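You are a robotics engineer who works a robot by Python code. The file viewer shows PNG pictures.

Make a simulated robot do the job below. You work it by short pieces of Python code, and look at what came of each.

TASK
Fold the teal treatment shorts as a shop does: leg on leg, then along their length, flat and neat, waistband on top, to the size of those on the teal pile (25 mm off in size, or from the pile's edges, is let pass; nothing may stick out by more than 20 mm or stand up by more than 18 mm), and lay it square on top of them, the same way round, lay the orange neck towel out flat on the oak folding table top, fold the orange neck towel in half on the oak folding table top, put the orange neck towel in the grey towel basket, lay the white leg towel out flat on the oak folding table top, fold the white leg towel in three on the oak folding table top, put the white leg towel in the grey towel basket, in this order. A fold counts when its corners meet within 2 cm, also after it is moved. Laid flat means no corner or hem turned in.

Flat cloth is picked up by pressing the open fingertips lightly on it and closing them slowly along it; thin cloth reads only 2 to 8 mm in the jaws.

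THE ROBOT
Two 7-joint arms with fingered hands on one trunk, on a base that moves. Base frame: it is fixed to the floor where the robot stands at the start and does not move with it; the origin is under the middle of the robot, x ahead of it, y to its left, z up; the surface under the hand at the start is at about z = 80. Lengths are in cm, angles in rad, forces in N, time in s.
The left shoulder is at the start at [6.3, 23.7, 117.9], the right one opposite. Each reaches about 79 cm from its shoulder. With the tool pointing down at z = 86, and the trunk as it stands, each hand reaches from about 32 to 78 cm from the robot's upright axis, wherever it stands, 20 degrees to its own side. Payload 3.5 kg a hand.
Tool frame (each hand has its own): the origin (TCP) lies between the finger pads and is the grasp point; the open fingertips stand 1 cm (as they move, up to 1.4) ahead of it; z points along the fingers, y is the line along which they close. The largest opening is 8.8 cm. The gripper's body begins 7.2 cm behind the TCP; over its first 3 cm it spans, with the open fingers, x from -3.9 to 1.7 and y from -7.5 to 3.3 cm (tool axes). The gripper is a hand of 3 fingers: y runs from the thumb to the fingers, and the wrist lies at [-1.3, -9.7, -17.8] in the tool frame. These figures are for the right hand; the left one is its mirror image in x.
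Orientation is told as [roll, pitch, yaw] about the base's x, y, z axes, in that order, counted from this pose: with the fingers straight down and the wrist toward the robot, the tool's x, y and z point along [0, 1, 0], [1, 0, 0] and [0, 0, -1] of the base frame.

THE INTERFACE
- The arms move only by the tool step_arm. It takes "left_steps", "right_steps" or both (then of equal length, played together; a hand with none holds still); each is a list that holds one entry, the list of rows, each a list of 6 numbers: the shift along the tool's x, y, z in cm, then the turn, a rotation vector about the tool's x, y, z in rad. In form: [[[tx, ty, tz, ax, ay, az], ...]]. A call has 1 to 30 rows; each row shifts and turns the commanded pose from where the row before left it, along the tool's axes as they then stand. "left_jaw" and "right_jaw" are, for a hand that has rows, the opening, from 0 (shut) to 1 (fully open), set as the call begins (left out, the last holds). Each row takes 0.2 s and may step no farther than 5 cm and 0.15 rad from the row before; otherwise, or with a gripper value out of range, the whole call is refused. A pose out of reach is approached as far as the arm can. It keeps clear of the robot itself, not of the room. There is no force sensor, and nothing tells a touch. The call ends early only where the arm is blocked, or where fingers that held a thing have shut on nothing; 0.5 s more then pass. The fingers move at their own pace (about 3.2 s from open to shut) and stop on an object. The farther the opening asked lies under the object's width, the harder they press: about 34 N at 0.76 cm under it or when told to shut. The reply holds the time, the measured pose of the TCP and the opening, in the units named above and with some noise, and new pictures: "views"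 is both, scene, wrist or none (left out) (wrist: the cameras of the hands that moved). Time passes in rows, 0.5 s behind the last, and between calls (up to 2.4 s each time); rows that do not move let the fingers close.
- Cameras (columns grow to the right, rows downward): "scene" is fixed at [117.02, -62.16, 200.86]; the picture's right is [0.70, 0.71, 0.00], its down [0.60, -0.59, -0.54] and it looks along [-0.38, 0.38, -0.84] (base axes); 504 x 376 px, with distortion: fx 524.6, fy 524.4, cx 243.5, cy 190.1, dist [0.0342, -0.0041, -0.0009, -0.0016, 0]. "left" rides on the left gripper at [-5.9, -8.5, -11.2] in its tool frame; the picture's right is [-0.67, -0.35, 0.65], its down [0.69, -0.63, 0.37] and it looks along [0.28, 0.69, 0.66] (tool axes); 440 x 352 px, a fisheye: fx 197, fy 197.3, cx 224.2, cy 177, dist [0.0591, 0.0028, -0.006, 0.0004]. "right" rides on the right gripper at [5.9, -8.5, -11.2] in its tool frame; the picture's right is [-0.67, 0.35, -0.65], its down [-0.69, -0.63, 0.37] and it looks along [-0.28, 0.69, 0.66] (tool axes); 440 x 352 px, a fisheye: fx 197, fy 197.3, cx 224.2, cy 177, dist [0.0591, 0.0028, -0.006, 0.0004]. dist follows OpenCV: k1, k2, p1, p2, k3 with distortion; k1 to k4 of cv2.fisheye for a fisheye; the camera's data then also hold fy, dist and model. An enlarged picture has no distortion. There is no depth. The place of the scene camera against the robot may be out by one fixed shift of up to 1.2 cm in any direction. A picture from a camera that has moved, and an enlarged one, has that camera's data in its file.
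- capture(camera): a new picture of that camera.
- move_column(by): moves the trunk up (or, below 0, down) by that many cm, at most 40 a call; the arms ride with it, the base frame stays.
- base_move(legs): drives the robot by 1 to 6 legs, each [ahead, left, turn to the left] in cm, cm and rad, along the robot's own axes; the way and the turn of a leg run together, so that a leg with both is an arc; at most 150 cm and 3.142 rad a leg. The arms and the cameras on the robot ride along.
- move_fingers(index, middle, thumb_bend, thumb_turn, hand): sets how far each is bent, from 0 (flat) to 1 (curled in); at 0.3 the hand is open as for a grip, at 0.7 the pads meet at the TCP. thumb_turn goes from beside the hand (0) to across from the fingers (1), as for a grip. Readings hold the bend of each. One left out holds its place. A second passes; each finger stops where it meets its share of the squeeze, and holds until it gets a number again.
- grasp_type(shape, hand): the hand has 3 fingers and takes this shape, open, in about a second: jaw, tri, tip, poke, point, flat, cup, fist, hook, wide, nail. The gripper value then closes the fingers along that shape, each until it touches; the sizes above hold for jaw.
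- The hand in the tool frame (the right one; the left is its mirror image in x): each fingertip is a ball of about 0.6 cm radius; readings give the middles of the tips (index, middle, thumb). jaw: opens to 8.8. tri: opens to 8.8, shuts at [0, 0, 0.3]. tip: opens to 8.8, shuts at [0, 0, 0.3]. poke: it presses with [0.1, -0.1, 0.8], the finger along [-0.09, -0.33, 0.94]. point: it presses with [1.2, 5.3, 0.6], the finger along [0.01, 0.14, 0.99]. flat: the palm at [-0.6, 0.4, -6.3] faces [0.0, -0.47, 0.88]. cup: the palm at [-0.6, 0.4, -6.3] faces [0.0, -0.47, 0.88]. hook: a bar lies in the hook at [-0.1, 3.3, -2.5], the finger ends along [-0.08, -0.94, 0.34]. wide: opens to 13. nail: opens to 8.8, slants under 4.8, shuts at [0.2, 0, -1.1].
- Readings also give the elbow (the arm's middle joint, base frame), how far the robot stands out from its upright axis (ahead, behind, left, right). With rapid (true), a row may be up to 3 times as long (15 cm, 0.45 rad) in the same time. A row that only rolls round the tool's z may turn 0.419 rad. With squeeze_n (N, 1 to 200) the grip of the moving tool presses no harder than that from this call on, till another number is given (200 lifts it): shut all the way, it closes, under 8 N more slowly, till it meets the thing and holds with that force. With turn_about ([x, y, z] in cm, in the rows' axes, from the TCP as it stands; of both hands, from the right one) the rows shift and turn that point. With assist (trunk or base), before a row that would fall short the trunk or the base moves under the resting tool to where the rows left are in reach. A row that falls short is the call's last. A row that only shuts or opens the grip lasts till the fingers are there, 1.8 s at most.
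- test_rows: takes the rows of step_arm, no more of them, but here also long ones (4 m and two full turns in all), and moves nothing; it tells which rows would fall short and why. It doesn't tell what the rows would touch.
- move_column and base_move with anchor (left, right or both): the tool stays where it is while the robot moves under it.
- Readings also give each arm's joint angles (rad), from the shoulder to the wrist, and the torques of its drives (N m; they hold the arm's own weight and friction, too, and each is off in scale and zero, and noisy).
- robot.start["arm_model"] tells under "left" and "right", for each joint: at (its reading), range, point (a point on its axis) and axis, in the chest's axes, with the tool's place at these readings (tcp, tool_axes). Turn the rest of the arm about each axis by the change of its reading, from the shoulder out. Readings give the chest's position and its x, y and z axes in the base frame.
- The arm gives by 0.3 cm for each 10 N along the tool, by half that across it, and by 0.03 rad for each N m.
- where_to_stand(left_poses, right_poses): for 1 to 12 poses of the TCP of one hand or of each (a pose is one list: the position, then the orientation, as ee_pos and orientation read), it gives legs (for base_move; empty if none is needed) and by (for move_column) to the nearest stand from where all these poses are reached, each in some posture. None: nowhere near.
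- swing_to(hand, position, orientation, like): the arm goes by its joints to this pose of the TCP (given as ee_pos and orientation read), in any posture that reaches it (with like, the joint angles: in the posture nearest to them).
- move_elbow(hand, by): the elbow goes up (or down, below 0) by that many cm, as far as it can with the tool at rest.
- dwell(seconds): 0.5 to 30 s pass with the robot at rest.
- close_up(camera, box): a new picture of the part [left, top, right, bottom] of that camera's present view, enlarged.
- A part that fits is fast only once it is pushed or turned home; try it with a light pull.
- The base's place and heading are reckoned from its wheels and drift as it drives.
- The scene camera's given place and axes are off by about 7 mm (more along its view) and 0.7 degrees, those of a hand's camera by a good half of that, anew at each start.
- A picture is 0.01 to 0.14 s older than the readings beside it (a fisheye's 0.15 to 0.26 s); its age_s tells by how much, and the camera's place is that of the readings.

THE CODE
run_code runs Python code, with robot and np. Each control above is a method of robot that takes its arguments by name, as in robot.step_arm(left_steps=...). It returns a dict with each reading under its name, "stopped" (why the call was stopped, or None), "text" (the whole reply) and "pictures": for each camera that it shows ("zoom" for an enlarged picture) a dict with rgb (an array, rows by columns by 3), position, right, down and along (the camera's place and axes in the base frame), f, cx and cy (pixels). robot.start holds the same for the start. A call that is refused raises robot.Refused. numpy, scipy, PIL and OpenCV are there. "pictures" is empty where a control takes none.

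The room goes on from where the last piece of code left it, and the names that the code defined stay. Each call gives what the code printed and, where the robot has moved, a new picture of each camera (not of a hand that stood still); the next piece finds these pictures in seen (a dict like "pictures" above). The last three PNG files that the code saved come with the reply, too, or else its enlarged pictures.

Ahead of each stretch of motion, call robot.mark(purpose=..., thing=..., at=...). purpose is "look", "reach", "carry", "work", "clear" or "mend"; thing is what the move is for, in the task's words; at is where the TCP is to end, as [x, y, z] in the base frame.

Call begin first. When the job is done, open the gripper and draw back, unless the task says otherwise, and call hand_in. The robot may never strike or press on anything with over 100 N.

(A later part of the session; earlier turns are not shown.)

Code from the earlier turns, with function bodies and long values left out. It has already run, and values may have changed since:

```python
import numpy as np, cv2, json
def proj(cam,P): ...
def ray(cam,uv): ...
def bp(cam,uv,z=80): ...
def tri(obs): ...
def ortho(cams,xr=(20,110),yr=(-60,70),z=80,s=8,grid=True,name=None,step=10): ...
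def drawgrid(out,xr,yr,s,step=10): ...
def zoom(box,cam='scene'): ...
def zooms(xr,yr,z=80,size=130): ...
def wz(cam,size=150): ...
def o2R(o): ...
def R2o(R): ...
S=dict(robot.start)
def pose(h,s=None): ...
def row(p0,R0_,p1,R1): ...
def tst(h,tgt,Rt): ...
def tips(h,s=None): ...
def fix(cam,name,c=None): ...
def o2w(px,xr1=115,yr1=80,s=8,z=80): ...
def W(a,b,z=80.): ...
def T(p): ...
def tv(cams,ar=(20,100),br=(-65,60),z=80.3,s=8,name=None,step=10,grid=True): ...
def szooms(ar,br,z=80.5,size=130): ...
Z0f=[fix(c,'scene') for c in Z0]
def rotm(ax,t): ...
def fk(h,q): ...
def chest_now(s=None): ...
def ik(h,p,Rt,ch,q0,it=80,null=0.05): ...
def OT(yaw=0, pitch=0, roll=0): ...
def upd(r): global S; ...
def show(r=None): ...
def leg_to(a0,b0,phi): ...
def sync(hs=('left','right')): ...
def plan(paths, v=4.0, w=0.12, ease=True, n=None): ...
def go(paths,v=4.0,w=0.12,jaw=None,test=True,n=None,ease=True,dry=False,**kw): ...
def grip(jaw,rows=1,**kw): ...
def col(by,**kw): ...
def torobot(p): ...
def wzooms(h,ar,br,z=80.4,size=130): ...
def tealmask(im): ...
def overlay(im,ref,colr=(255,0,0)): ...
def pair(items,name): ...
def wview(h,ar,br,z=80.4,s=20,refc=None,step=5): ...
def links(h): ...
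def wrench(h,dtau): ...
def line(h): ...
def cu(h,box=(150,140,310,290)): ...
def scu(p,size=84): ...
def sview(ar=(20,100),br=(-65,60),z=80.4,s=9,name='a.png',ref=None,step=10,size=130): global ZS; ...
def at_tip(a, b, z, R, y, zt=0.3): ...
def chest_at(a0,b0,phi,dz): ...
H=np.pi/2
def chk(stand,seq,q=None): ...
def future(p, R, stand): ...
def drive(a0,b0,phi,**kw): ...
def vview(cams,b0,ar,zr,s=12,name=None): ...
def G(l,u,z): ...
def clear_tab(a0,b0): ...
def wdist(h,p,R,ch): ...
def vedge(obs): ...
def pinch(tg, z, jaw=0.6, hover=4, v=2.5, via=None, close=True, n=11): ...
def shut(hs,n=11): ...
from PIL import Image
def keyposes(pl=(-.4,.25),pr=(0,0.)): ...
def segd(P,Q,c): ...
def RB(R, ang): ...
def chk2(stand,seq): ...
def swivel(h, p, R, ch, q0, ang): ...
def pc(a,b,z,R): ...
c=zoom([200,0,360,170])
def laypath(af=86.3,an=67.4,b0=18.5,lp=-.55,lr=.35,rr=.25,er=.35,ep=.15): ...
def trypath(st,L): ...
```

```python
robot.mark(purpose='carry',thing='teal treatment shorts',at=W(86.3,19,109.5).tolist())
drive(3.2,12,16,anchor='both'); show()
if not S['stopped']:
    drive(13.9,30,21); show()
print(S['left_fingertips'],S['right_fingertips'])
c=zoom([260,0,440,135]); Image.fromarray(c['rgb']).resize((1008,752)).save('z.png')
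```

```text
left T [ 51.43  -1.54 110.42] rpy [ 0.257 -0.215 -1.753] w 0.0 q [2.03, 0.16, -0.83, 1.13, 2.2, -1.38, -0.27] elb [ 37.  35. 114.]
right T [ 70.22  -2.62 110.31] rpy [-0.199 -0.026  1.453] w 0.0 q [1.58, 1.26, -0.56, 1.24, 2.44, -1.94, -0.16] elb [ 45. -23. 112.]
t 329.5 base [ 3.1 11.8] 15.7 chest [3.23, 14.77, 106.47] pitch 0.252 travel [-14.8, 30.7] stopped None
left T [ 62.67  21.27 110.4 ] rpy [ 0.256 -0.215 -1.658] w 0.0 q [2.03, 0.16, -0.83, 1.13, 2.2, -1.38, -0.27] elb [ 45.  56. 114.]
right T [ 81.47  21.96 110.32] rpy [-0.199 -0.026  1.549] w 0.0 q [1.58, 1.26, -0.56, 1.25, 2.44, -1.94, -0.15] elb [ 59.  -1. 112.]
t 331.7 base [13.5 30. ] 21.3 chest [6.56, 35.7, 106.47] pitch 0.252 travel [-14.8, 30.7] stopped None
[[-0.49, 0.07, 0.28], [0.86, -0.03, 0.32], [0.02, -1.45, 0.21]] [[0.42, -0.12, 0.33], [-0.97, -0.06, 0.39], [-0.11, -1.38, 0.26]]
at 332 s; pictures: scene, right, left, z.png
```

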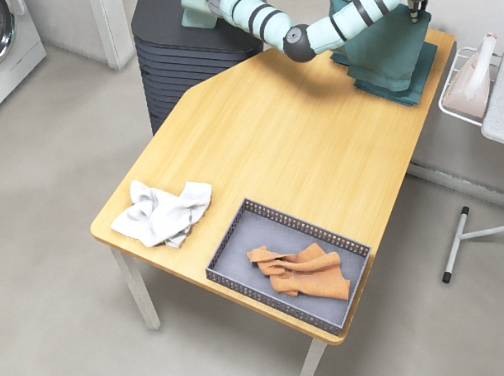

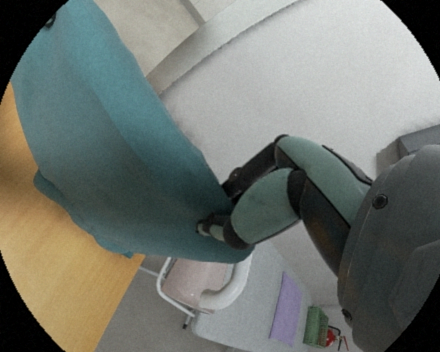

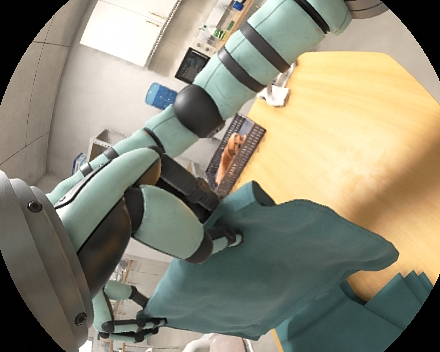

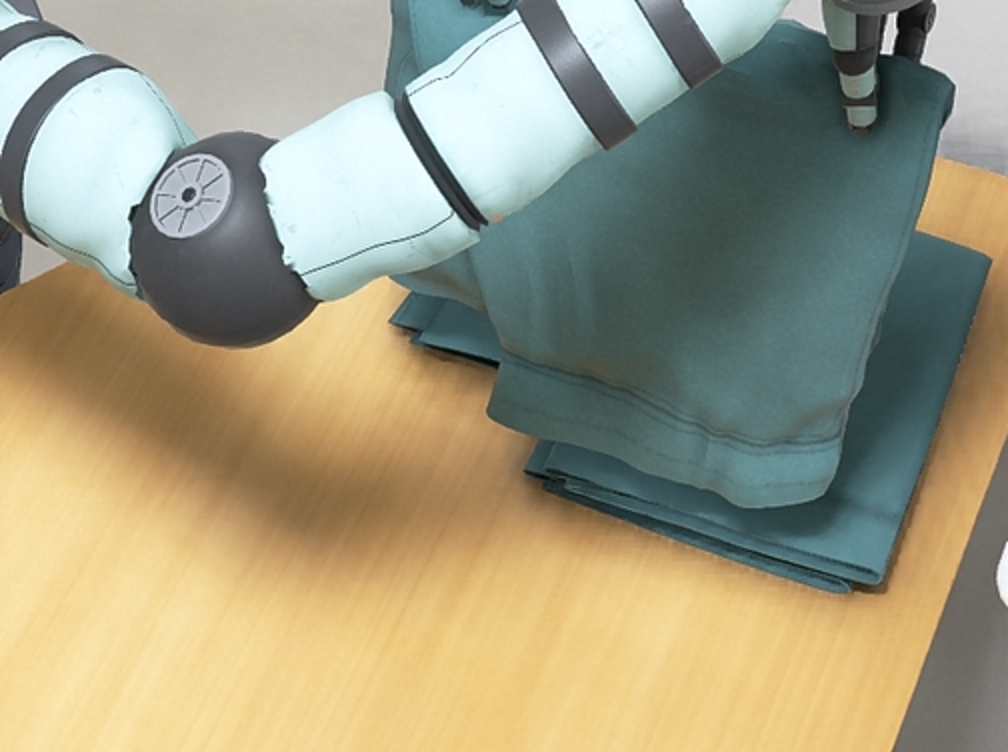

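```python
import cv2
c=zoom([330,0,450,110]); im=np.ascontiguousarray(cv2.resize(c['rgb'],None,fx=2,fy=2,interpolation=cv2.INTER_CUBIC))
for h in('right','left'):
    for p in tips(h):
        uv=proj(c,W(*p)) if abs(p[0]-T(pose(h)[0])[0])<3 else proj(c,p)
        uv=np.ravel(uv); cv2.circle(im,(int(uv[0]*2),int(uv[1]*2)),4,(255,0,0),1)
print(tips('right'),tips('left'))
Image.fromarray(im).save('z.png')
i1=wview('left',(50,96),(10,55),z=82.5,s=14); i2=wview('right',(50,96),(10,70),z=80,s=14); i3=drawgrid(tv(Z0f,(50,96),(10,55),82.5,14,grid=False),(50,96),(10,55),14,5)
pair([i1,i3],'a.png'); pair([i2],'b.png')
```

```text
[[ 69.25493165  47.55799722 109.91050093]
 [ 70.54383551  48.03834968 110.12795981]
 [ 70.12968593  46.51471272 110.0510798 ]] [[ 51.6976124   40.631726   110.02907818]
 [ 52.93178881  41.11688448 110.30390509]
 [ 51.77782407  42.22908376 109.89711506]]
at 335 s; pictures: z.png, a.png, b.png
```

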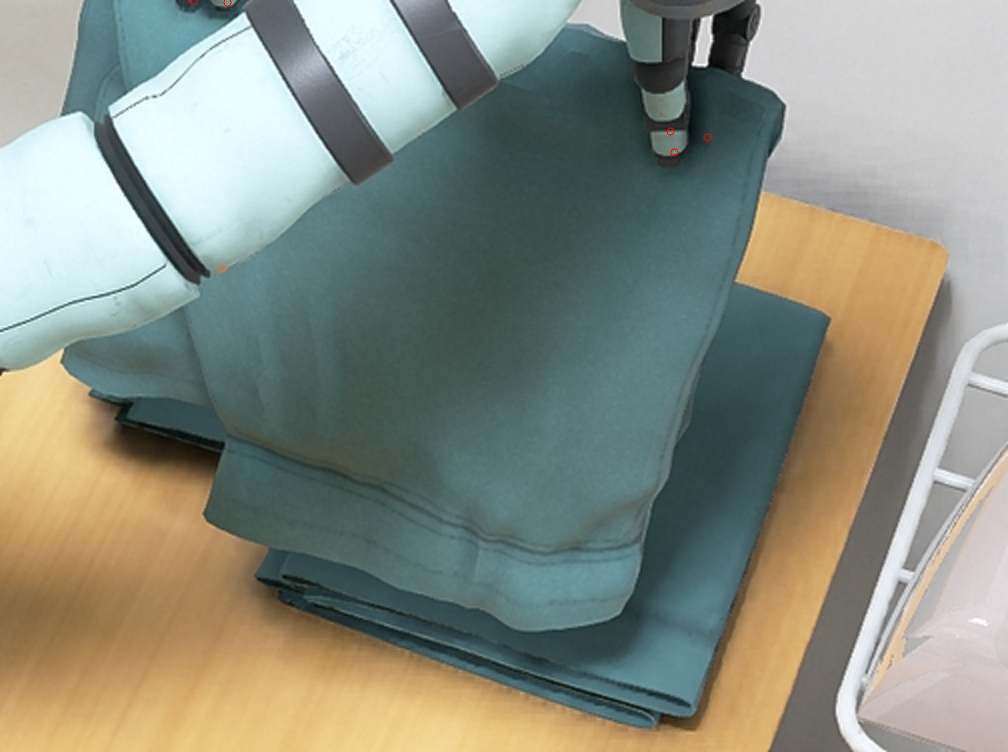

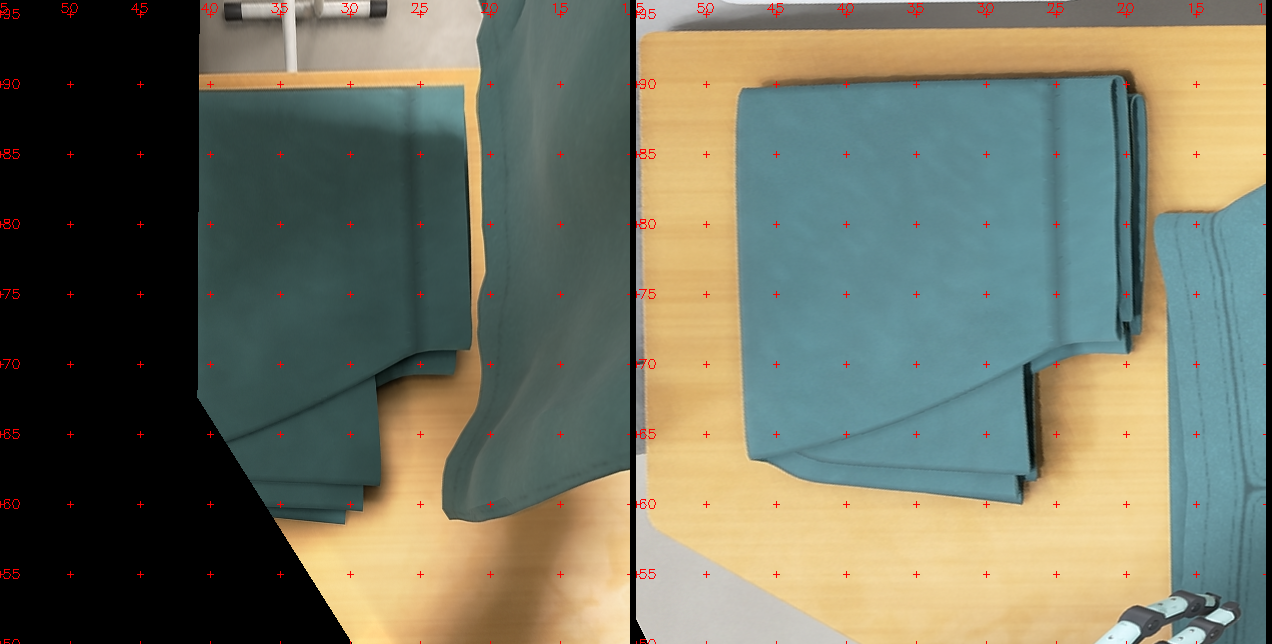

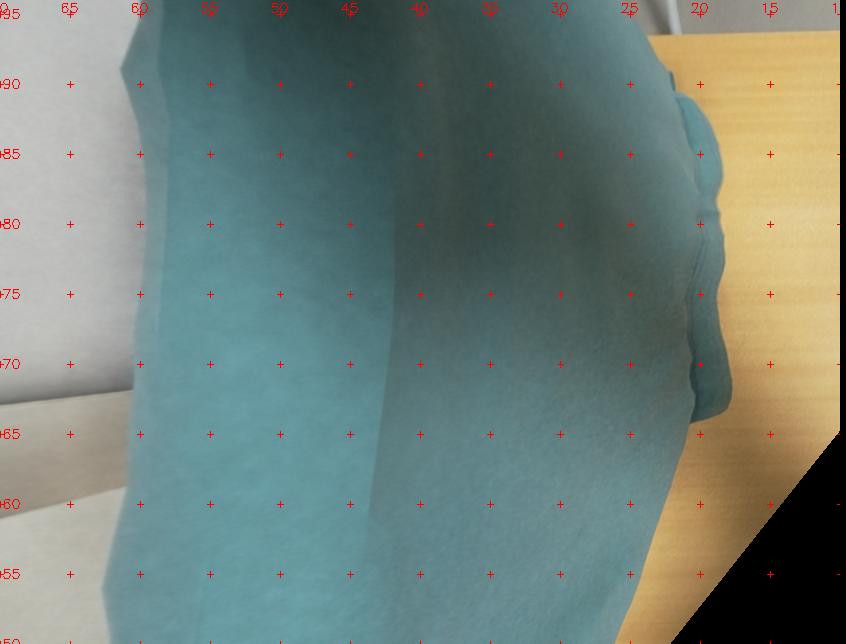

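```python
def onb(cam,uv,b):
    o=T(cam['position']); d=T(bp(cam,uv,60))-o; return (o+d*(b-o[1])/d[1]).round(1)
for nm,uv in[('waist near',(207,515)),('waist mid',(420,590)),('waist low',(525,630)),('waist far',(622,610)),('hem outer',(63,358))]:
    print(nm,[onb(c,(uv[0]/2,uv[1]/2),b) for b in(19,20.5,22,23.5)])
cr=zoom([10,140,170,290],'right'); Image.fromarray(cr['rgb']).resize((880,704)).save('z.png'); print(cr['rgb'].shape)
```

```text
waist near [array([67.7, 19. , 86.6]), array([67.4, 20.5, 85.1]), array([67.1, 22. , 83.6]), array([66.8, 23.5, 82.2])]
waist mid [array([77.4, 19. , 86.4]), array([77.3, 20.5, 84.9]), array([77.1, 22. , 83.4]), array([77. , 23.5, 81.9])]
waist low [array([82.2, 19. , 86.1]), array([82.1, 20.5, 84.6]), array([82. , 22. , 83.1]), array([81.9, 23.5, 81.6])]
waist far [array([85.7, 19. , 88.9]), array([85.7, 20.5, 87.5]), array([85.6, 22. , 86. ]), array([85.6, 23.5, 84.6])]
hem outer [array([60.1, 19. , 92.6]), array([59.7, 20.5, 91.2]), array([59.3, 22. , 89.8]), array([58.9, 23.5, 88.4])]
(440, 440, 3)
at 336 s; pictures: z.png
```

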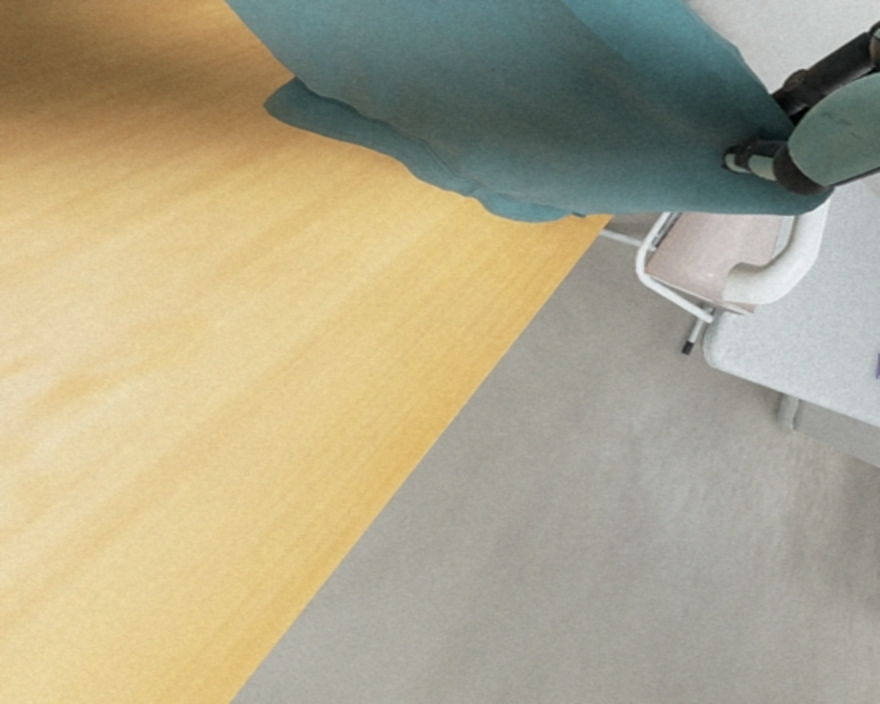

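```python
def tr2(obs):
    r_=tri(obs); p=r_[0] if isinstance(r_,tuple) else r_
    return T(p).round(1),(r_[1:] if isinstance(r_,tuple) else '')
print(tr2([(c,(207/2,515/2)),(cr,(264/2,105*440/704))]))
print(tr2([(c,(525/2,630/2)),(cr,(500/2,216*440/704))]))
print(tr2([(c,(622/2,610/2)),(cr,(570/2,216*440/704))]))
```

```text
(array([68.1, 17.2, 88.3]), (array([0.06, 0.06]),))
(array([82.2, 17.6, 87.4]), (array([0.04, 0.04]),))
(array([85.8, 19.7, 88.4]), (array([0.17, 0.17]),))
at 336 s; pictures: none, as the robot has not moved
```

```python
robot.mark(purpose='carry',thing='teal treatment shorts',at=W(86,44,85).tolist())
af,an=86.1,67.3
go({'right':[pc(af-.3,21.3,106,RB(OT(H,.1),.25)),pc(af,21.8,102.3,RB(OT(H,.15),.25)),pc(af,25,99.3,RB(OT(H,.15),.25)),pc(af,29,96.5,RB(OT(H,.15),.25))],
    'left':[pc(an-.3,21.1,106,RB(OT(-H,-.4),.3)),pc(an,21.5,102.3,RB(OT(-H,-.4),.3)),pc(an,24.7,99.3,RB(OT(-H,-.35),.3)),pc(an,28.7,96.5,RB(OT(-H,-.3),.3))]},v=1.5)
show(); print(links('left')[[3,5]],segd(*links('left')[[3,5]],(62.4,61.5)))
c=zoom([320,0,450,120]); Image.fromarray(c['rgb']).resize((1008,752)).save('z.png')
```

```text
left T [67.17 28.1  96.92] rpy [ 0.314 -0.284 -1.667] w 0.0 q [1.63, 0.23, -0.83, 1.27, 2.02, -1.25, -0.56] elb [ 44.  61. 102.]
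right T [86.08 29.75 96.69] rpy [-0.257  0.145  1.53 ] w 0.0 q [1.48, 0.98, -0.66, 1.18, 2.0, -1.72, -0.28] elb [ 61.   5. 106.]
t 339.9 base [13.4 30. ] 21.3 chest [6.54, 35.75, 106.47] pitch 0.252 travel [-14.8, 30.7] stopped None
[[ 44.3  61.5 102.1]
 [ 63.9  42.5 111.1]] 12.59816838634266
at 340 s; pictures: scene, right, left, z.png
```

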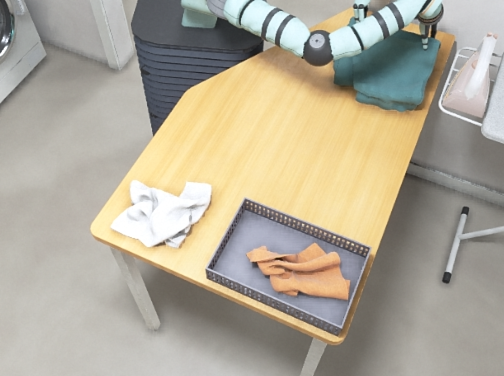

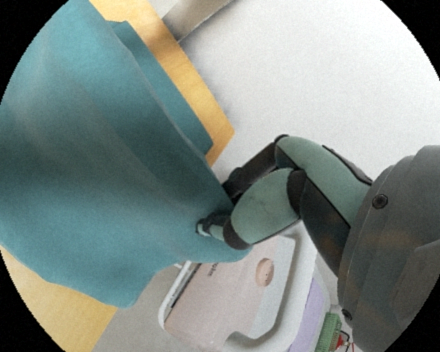

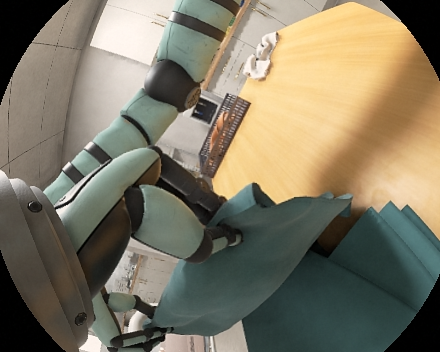

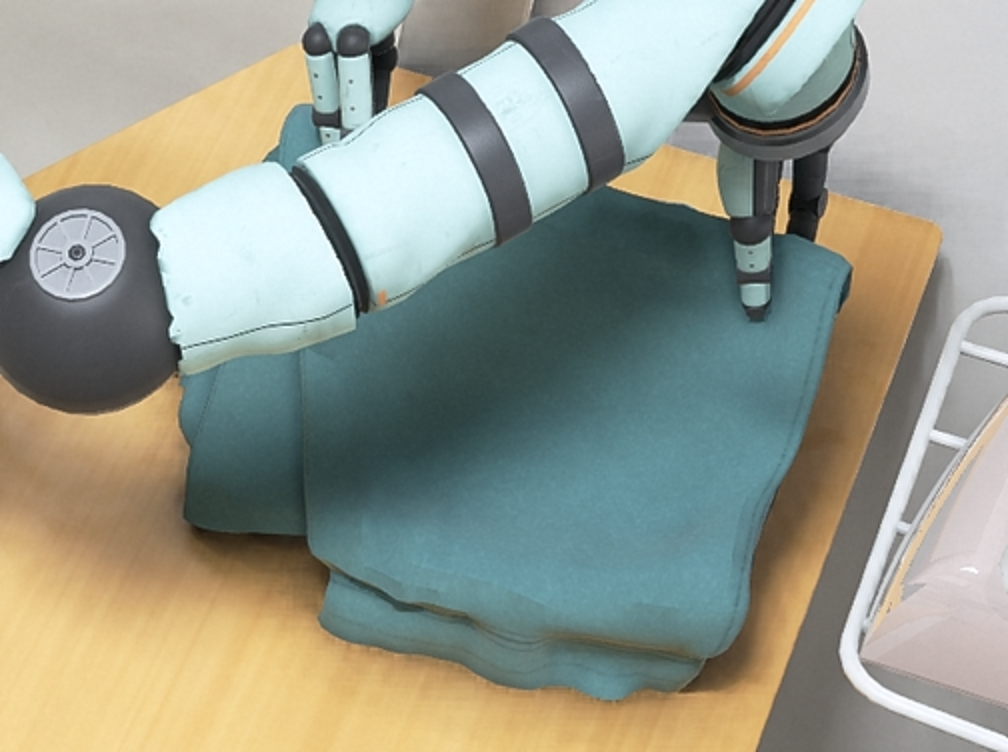

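```python
go({'right':[pc(af,35.5,92,RB(OT(H,.12),.25)),pc(af,40.5,87.8,RB(OT(H,.1),.25))],
    'left':[pc(an,35.2,92,RB(OT(-H,-.15),.33)),pc(an,40.2,87.8,RB(OT(-H,0.0),.35))]},v=1.5)
show(); print(links('left')[[3,5]],segd(*links('left')[[3,5]],(62.4,61.5)))
c=zoom([320,0,450,120]); Image.fromarray(c['rgb']).resize((1008,752)).save('z.png')
sview((52,96),(10,55),z=83.3,s=16,step=5)
```

```text
left T [67.23 39.45 88.04] rpy [ 0.351 -0.004 -1.576] w 0.0 q [1.51, 0.46, -0.97, 1.46, 1.86, -1.29, -0.51] elb [ 41.  68. 100.]
right T [86.07 41.28 87.98] rpy [-0.255  0.098  1.542] w 0.0 q [1.47, 0.67, -0.72, 0.97, 1.74, -1.46, -0.38] elb [ 62.  14. 102.]
t 343.1 base [13.4 30. ] 21.3 chest [6.49, 35.8, 106.51] pitch 0.252 travel [-14.8, 30.7] stopped None
[[ 41.5  68.6 100.1]
 [ 62.   49.2 105.4]] 9.208737901728707
at 343 s; pictures: scene, right, left, z.png, a.png
```

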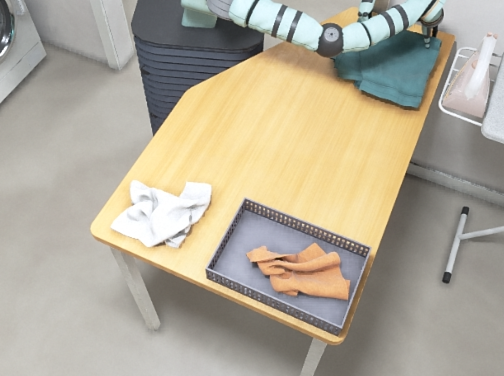

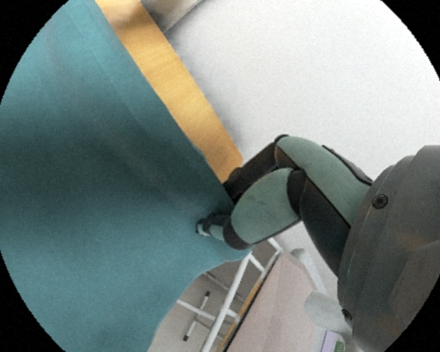

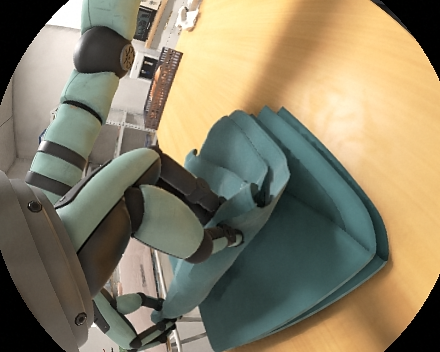

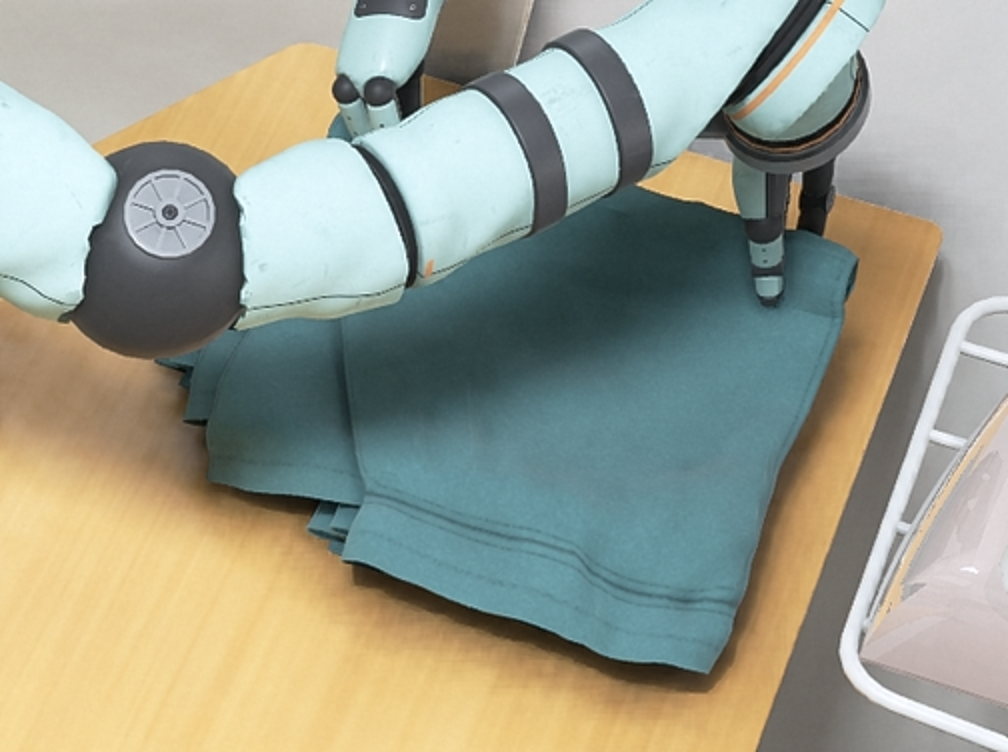

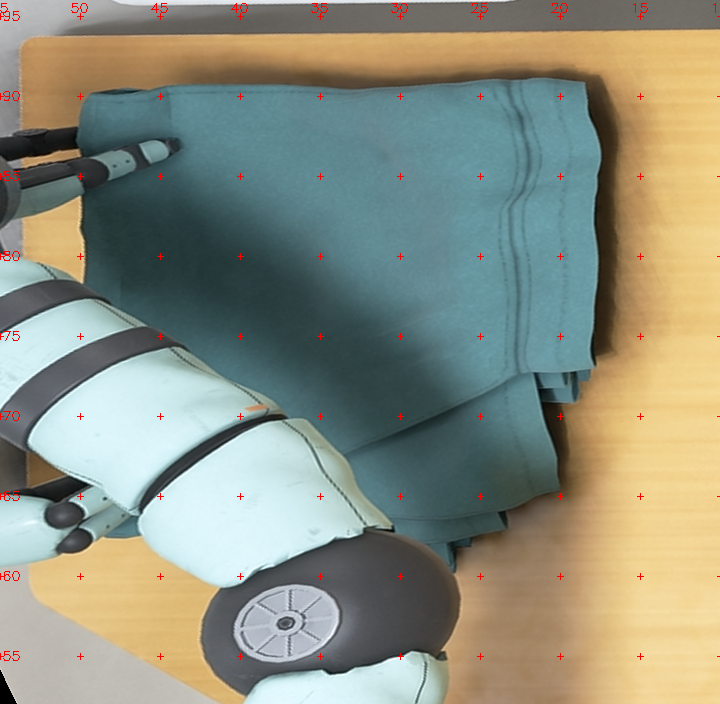

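```python
show()
c=zoom([325,45,375,100]); Image.fromarray(c['rgb']).resize((1008,752),Image.BICUBIC).save('z.png')
cl=zoom([180,90,320,230],'left'); Image.fromarray(cl['rgb']).resize((880,880),Image.BICUBIC).save('b.png')
print(c['rgb'].shape,cl['rgb'].shape)
```

```text
left T [67.23 39.45 88.04] rpy [ 0.351 -0.004 -1.576] w 0.0 q [1.51, 0.46, -0.97, 1.46, 1.86, -1.29, -0.51] elb [ 41.  68. 100.]
right T [86.07 41.28 87.98] rpy [-0.255  0.098  1.542] w 0.0 q [1.47, 0.67, -0.72, 0.97, 1.74, -1.46, -0.38] elb [ 62.  14. 102.]
t 343.1 base [13.4 30. ] 21.3 chest [6.49, 35.8, 106.51] pitch 0.252 travel [-14.8, 30.7] stopped None
(376, 504, 3) (440, 440, 3)
at 346 s; pictures: z.png, b.png
```

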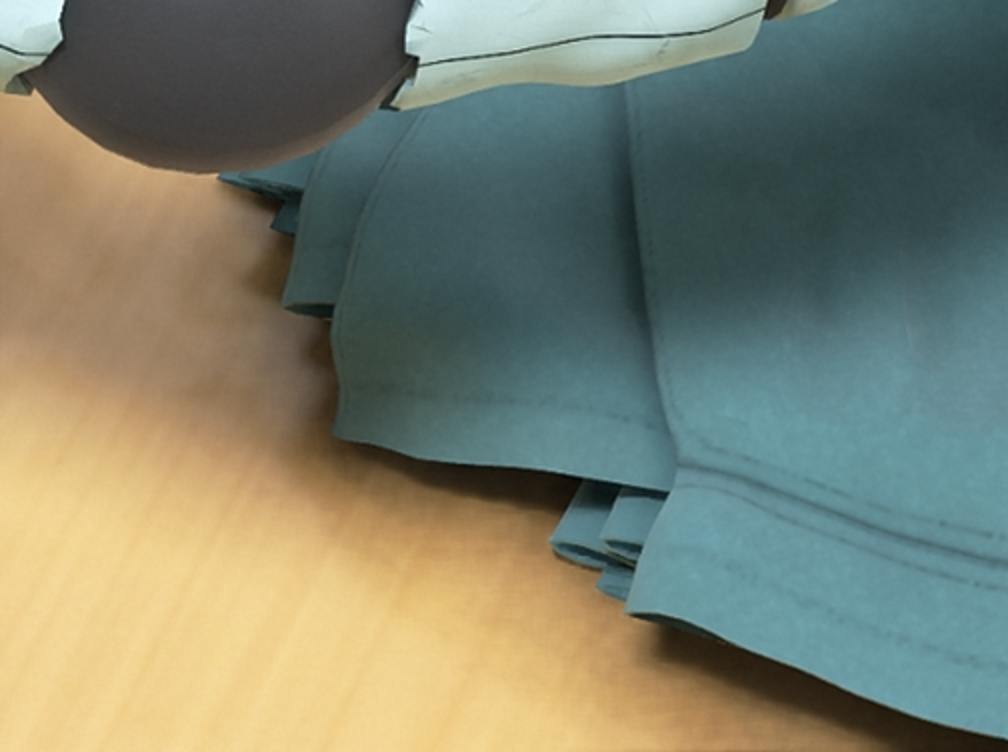

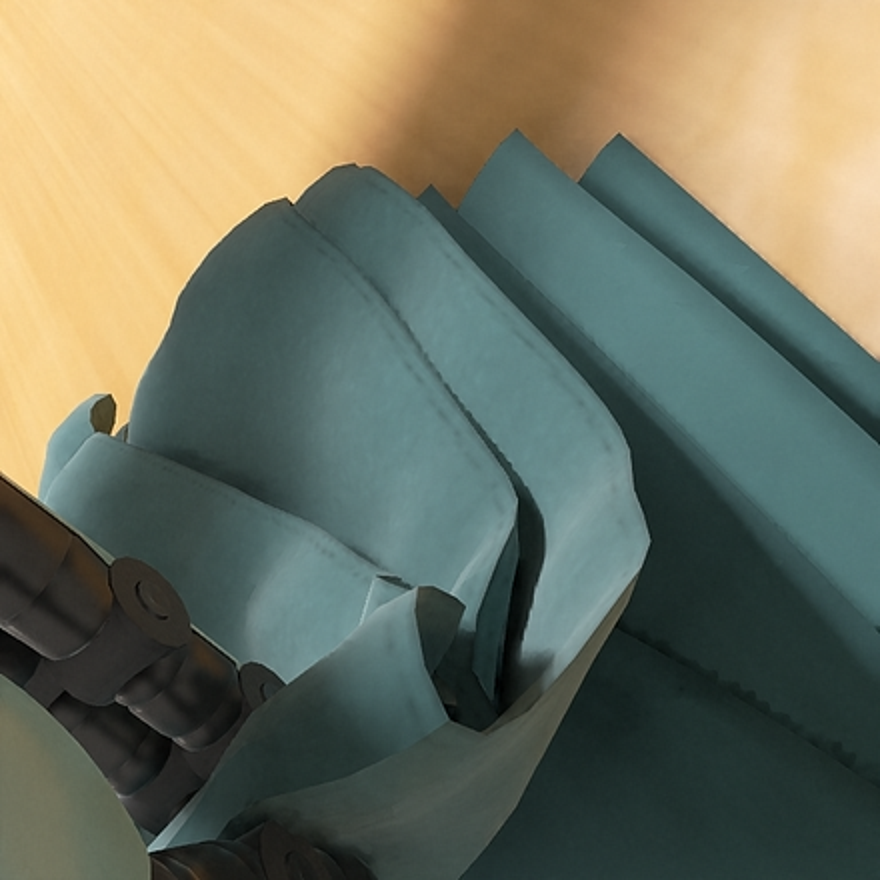

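```python
ar,br=(56,80),(12,36)
i3=drawgrid(tv(Z0f,ar,br,82.5,30,grid=False),ar,br,30,2)
i4=sview(ar,br,z=82.5,s=30,name=None,step=2,size=70)
pair([i3,i4],'a.png')
i5=wview('left',(54,80),(14,50),z=83,s=24,step=2); pair([i5],'b.png')
```

```text
at 347 s; pictures: a.png, b.png
```

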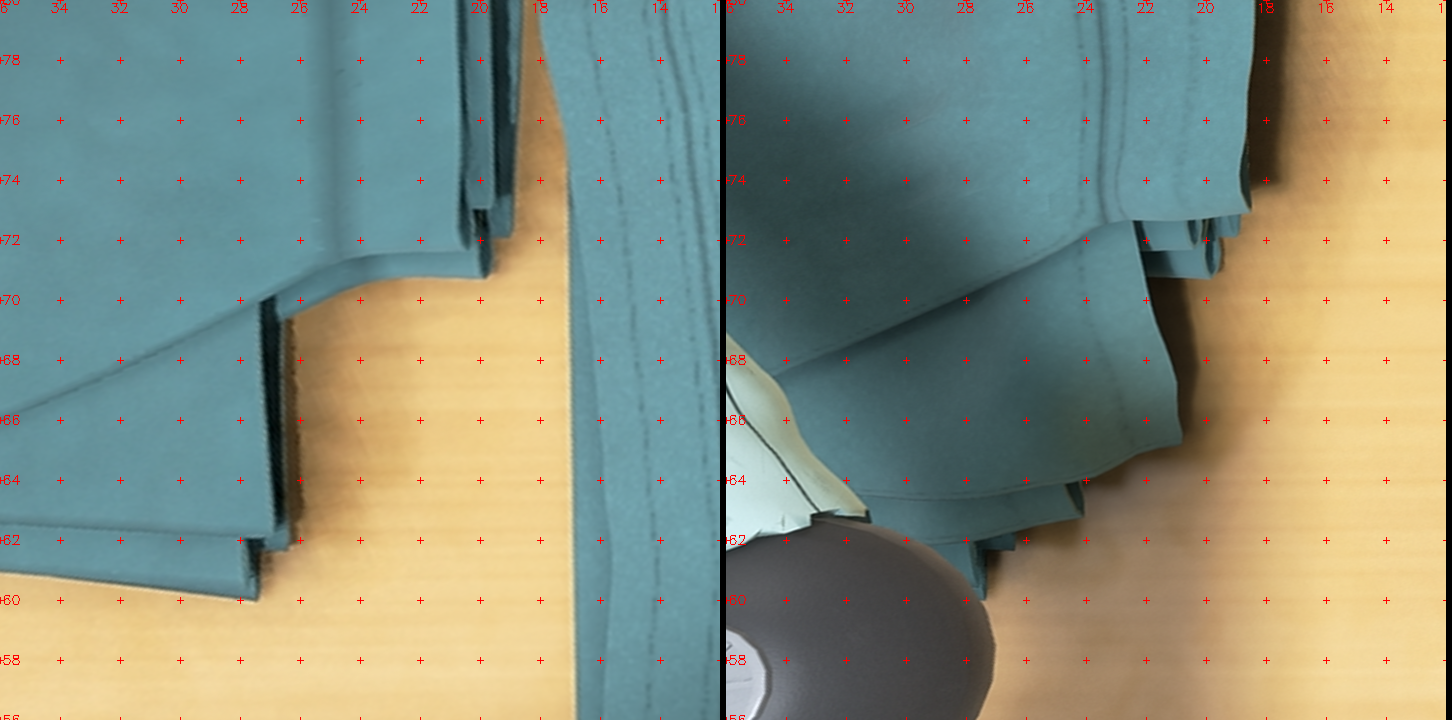

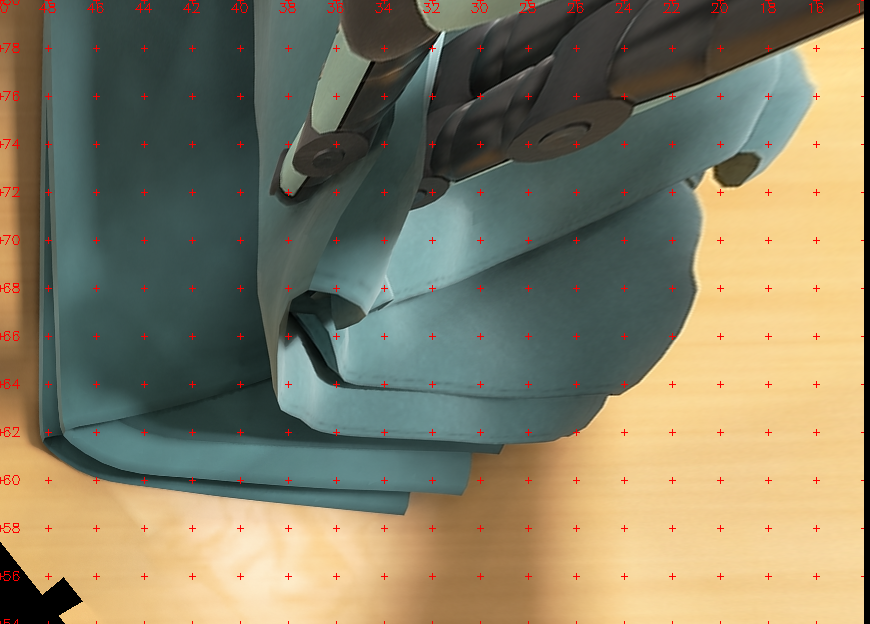

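```python
af,an=85.6,66.6
go({'right':[pc(af+.2,43,86.6,RB(OT(H,.12),.28)),pc(af,44.8,85.3,RB(OT(H,.15),.3))],
    'left':[pc(an+.3,43,86.6,RB(OT(-H,.08),.36)),pc(an,44.9,85.3,RB(OT(-H,0.15),.38))]},v=1.0)
show(); print(links('left')[[3,5]],segd(*links('left')[[3,5]],(62.4,61.5)))
c=zoom([320,0,450,120]); Image.fromarray(c['rgb']).resize((1008,752)).save('z.png')
sview((52,96),(10,55),z=83.5,s=16,step=5)
cl=zoom([160,80,340,260],'left'); Image.fromarray(cl['rgb']).resize((880,880),Image.BICUBIC).save('b.png')
```

```text
left T [66.58 44.13 85.52] rpy [ 0.384  0.136 -1.517] w 0.0 q [1.49, 0.55, -1.03, 1.56, 1.75, -1.31, -0.44] elb [ 40.  71. 100.]
right T [85.54 45.56 85.51] rpy [-0.304  0.141  1.529] w 0.0 q [1.5, 0.54, -0.78, 0.87, 1.61, -1.37, -0.38] elb [ 61.  18. 101.]
t 348.8 base [13.5 30. ] 21.3 chest [6.46, 35.79, 106.51] pitch 0.252 travel [-14.8, 30.7] stopped None
[[ 40.1  71.1 100.1]
 [ 60.4  51.1 103.9]] 8.812096032505757
at 350 s; pictures: scene, right, left, z.png, a.png, b.png
```

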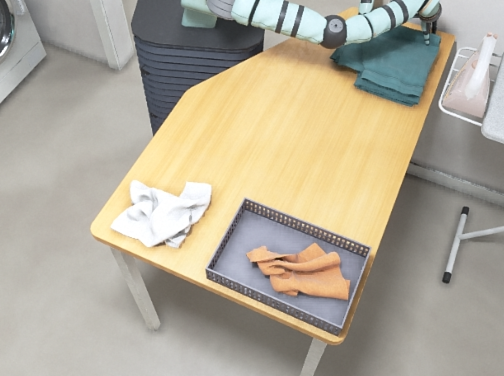

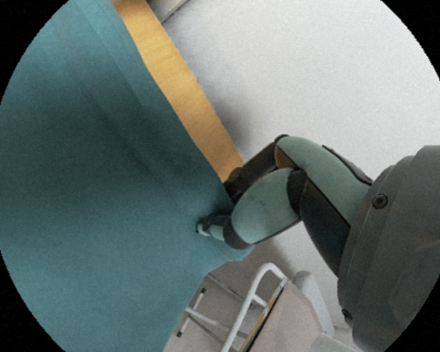

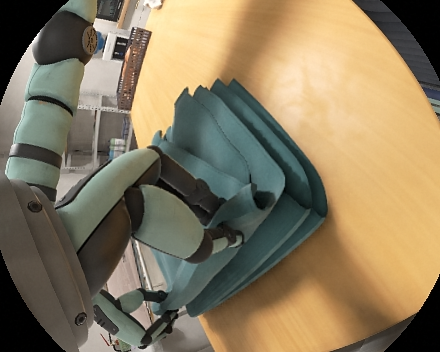

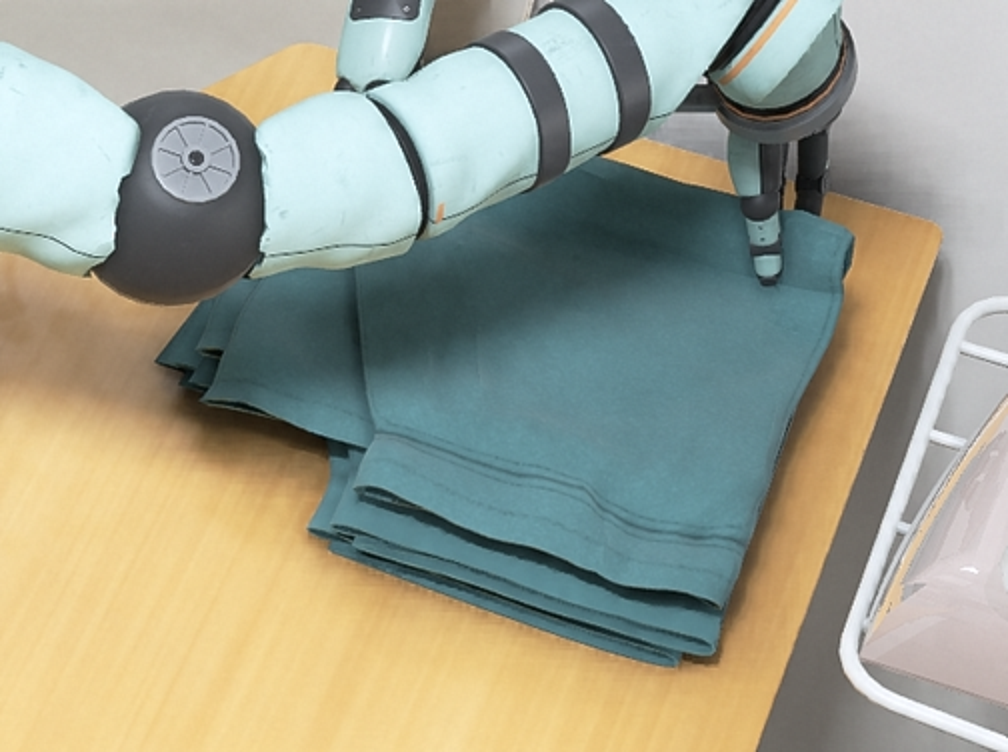

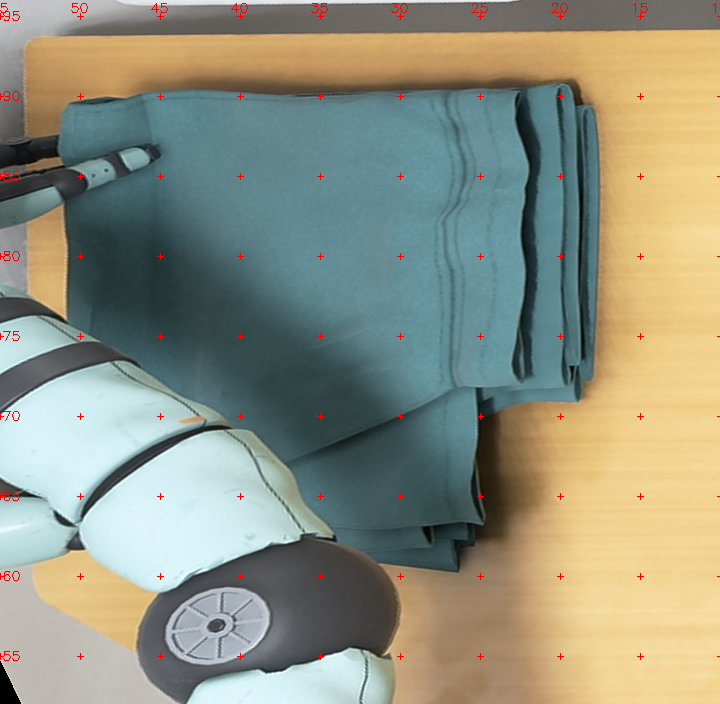

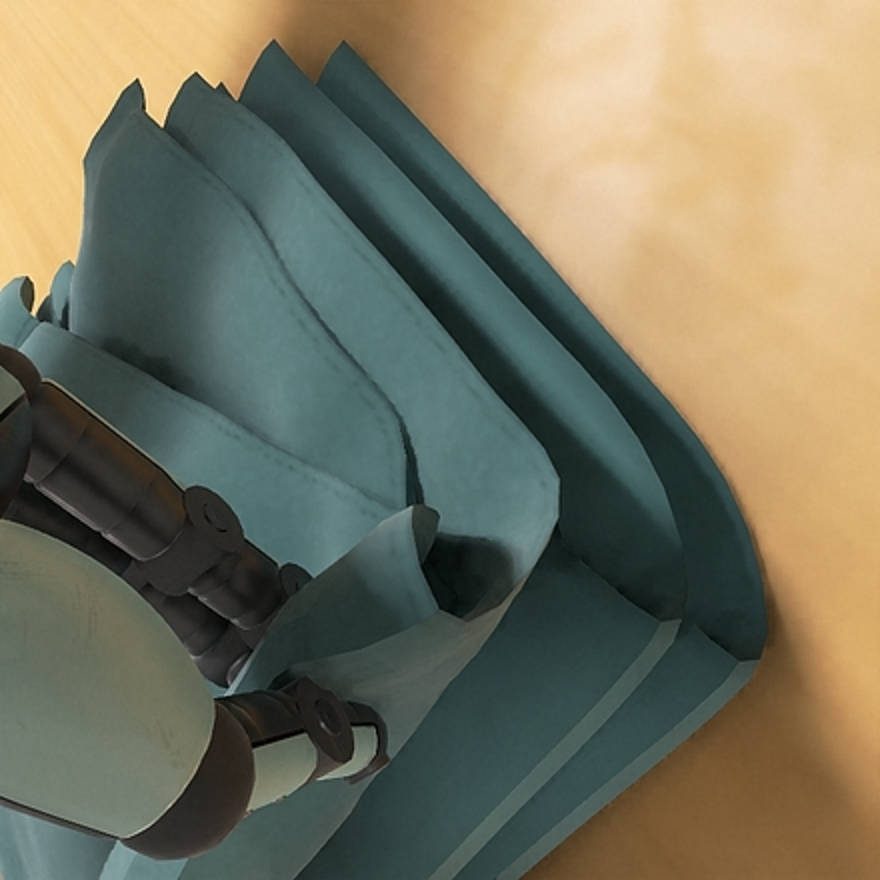

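```python
c=zoom([360,68,435,112]); Image.fromarray(c['rgb']).resize((1260,940),Image.BICUBIC).save('z.png')
c2=zoom([325,45,380,95]); Image.fromarray(c2['rgb']).resize((1260,940),Image.BICUBIC).save('a.png')
cl=zoom([140,100,220,180],'left'); Image.fromarray(cl['rgb']).resize((880,880),Image.BICUBIC).save('b.png')
```

```text
at 353 s; pictures: z.png, a.png, b.png
```

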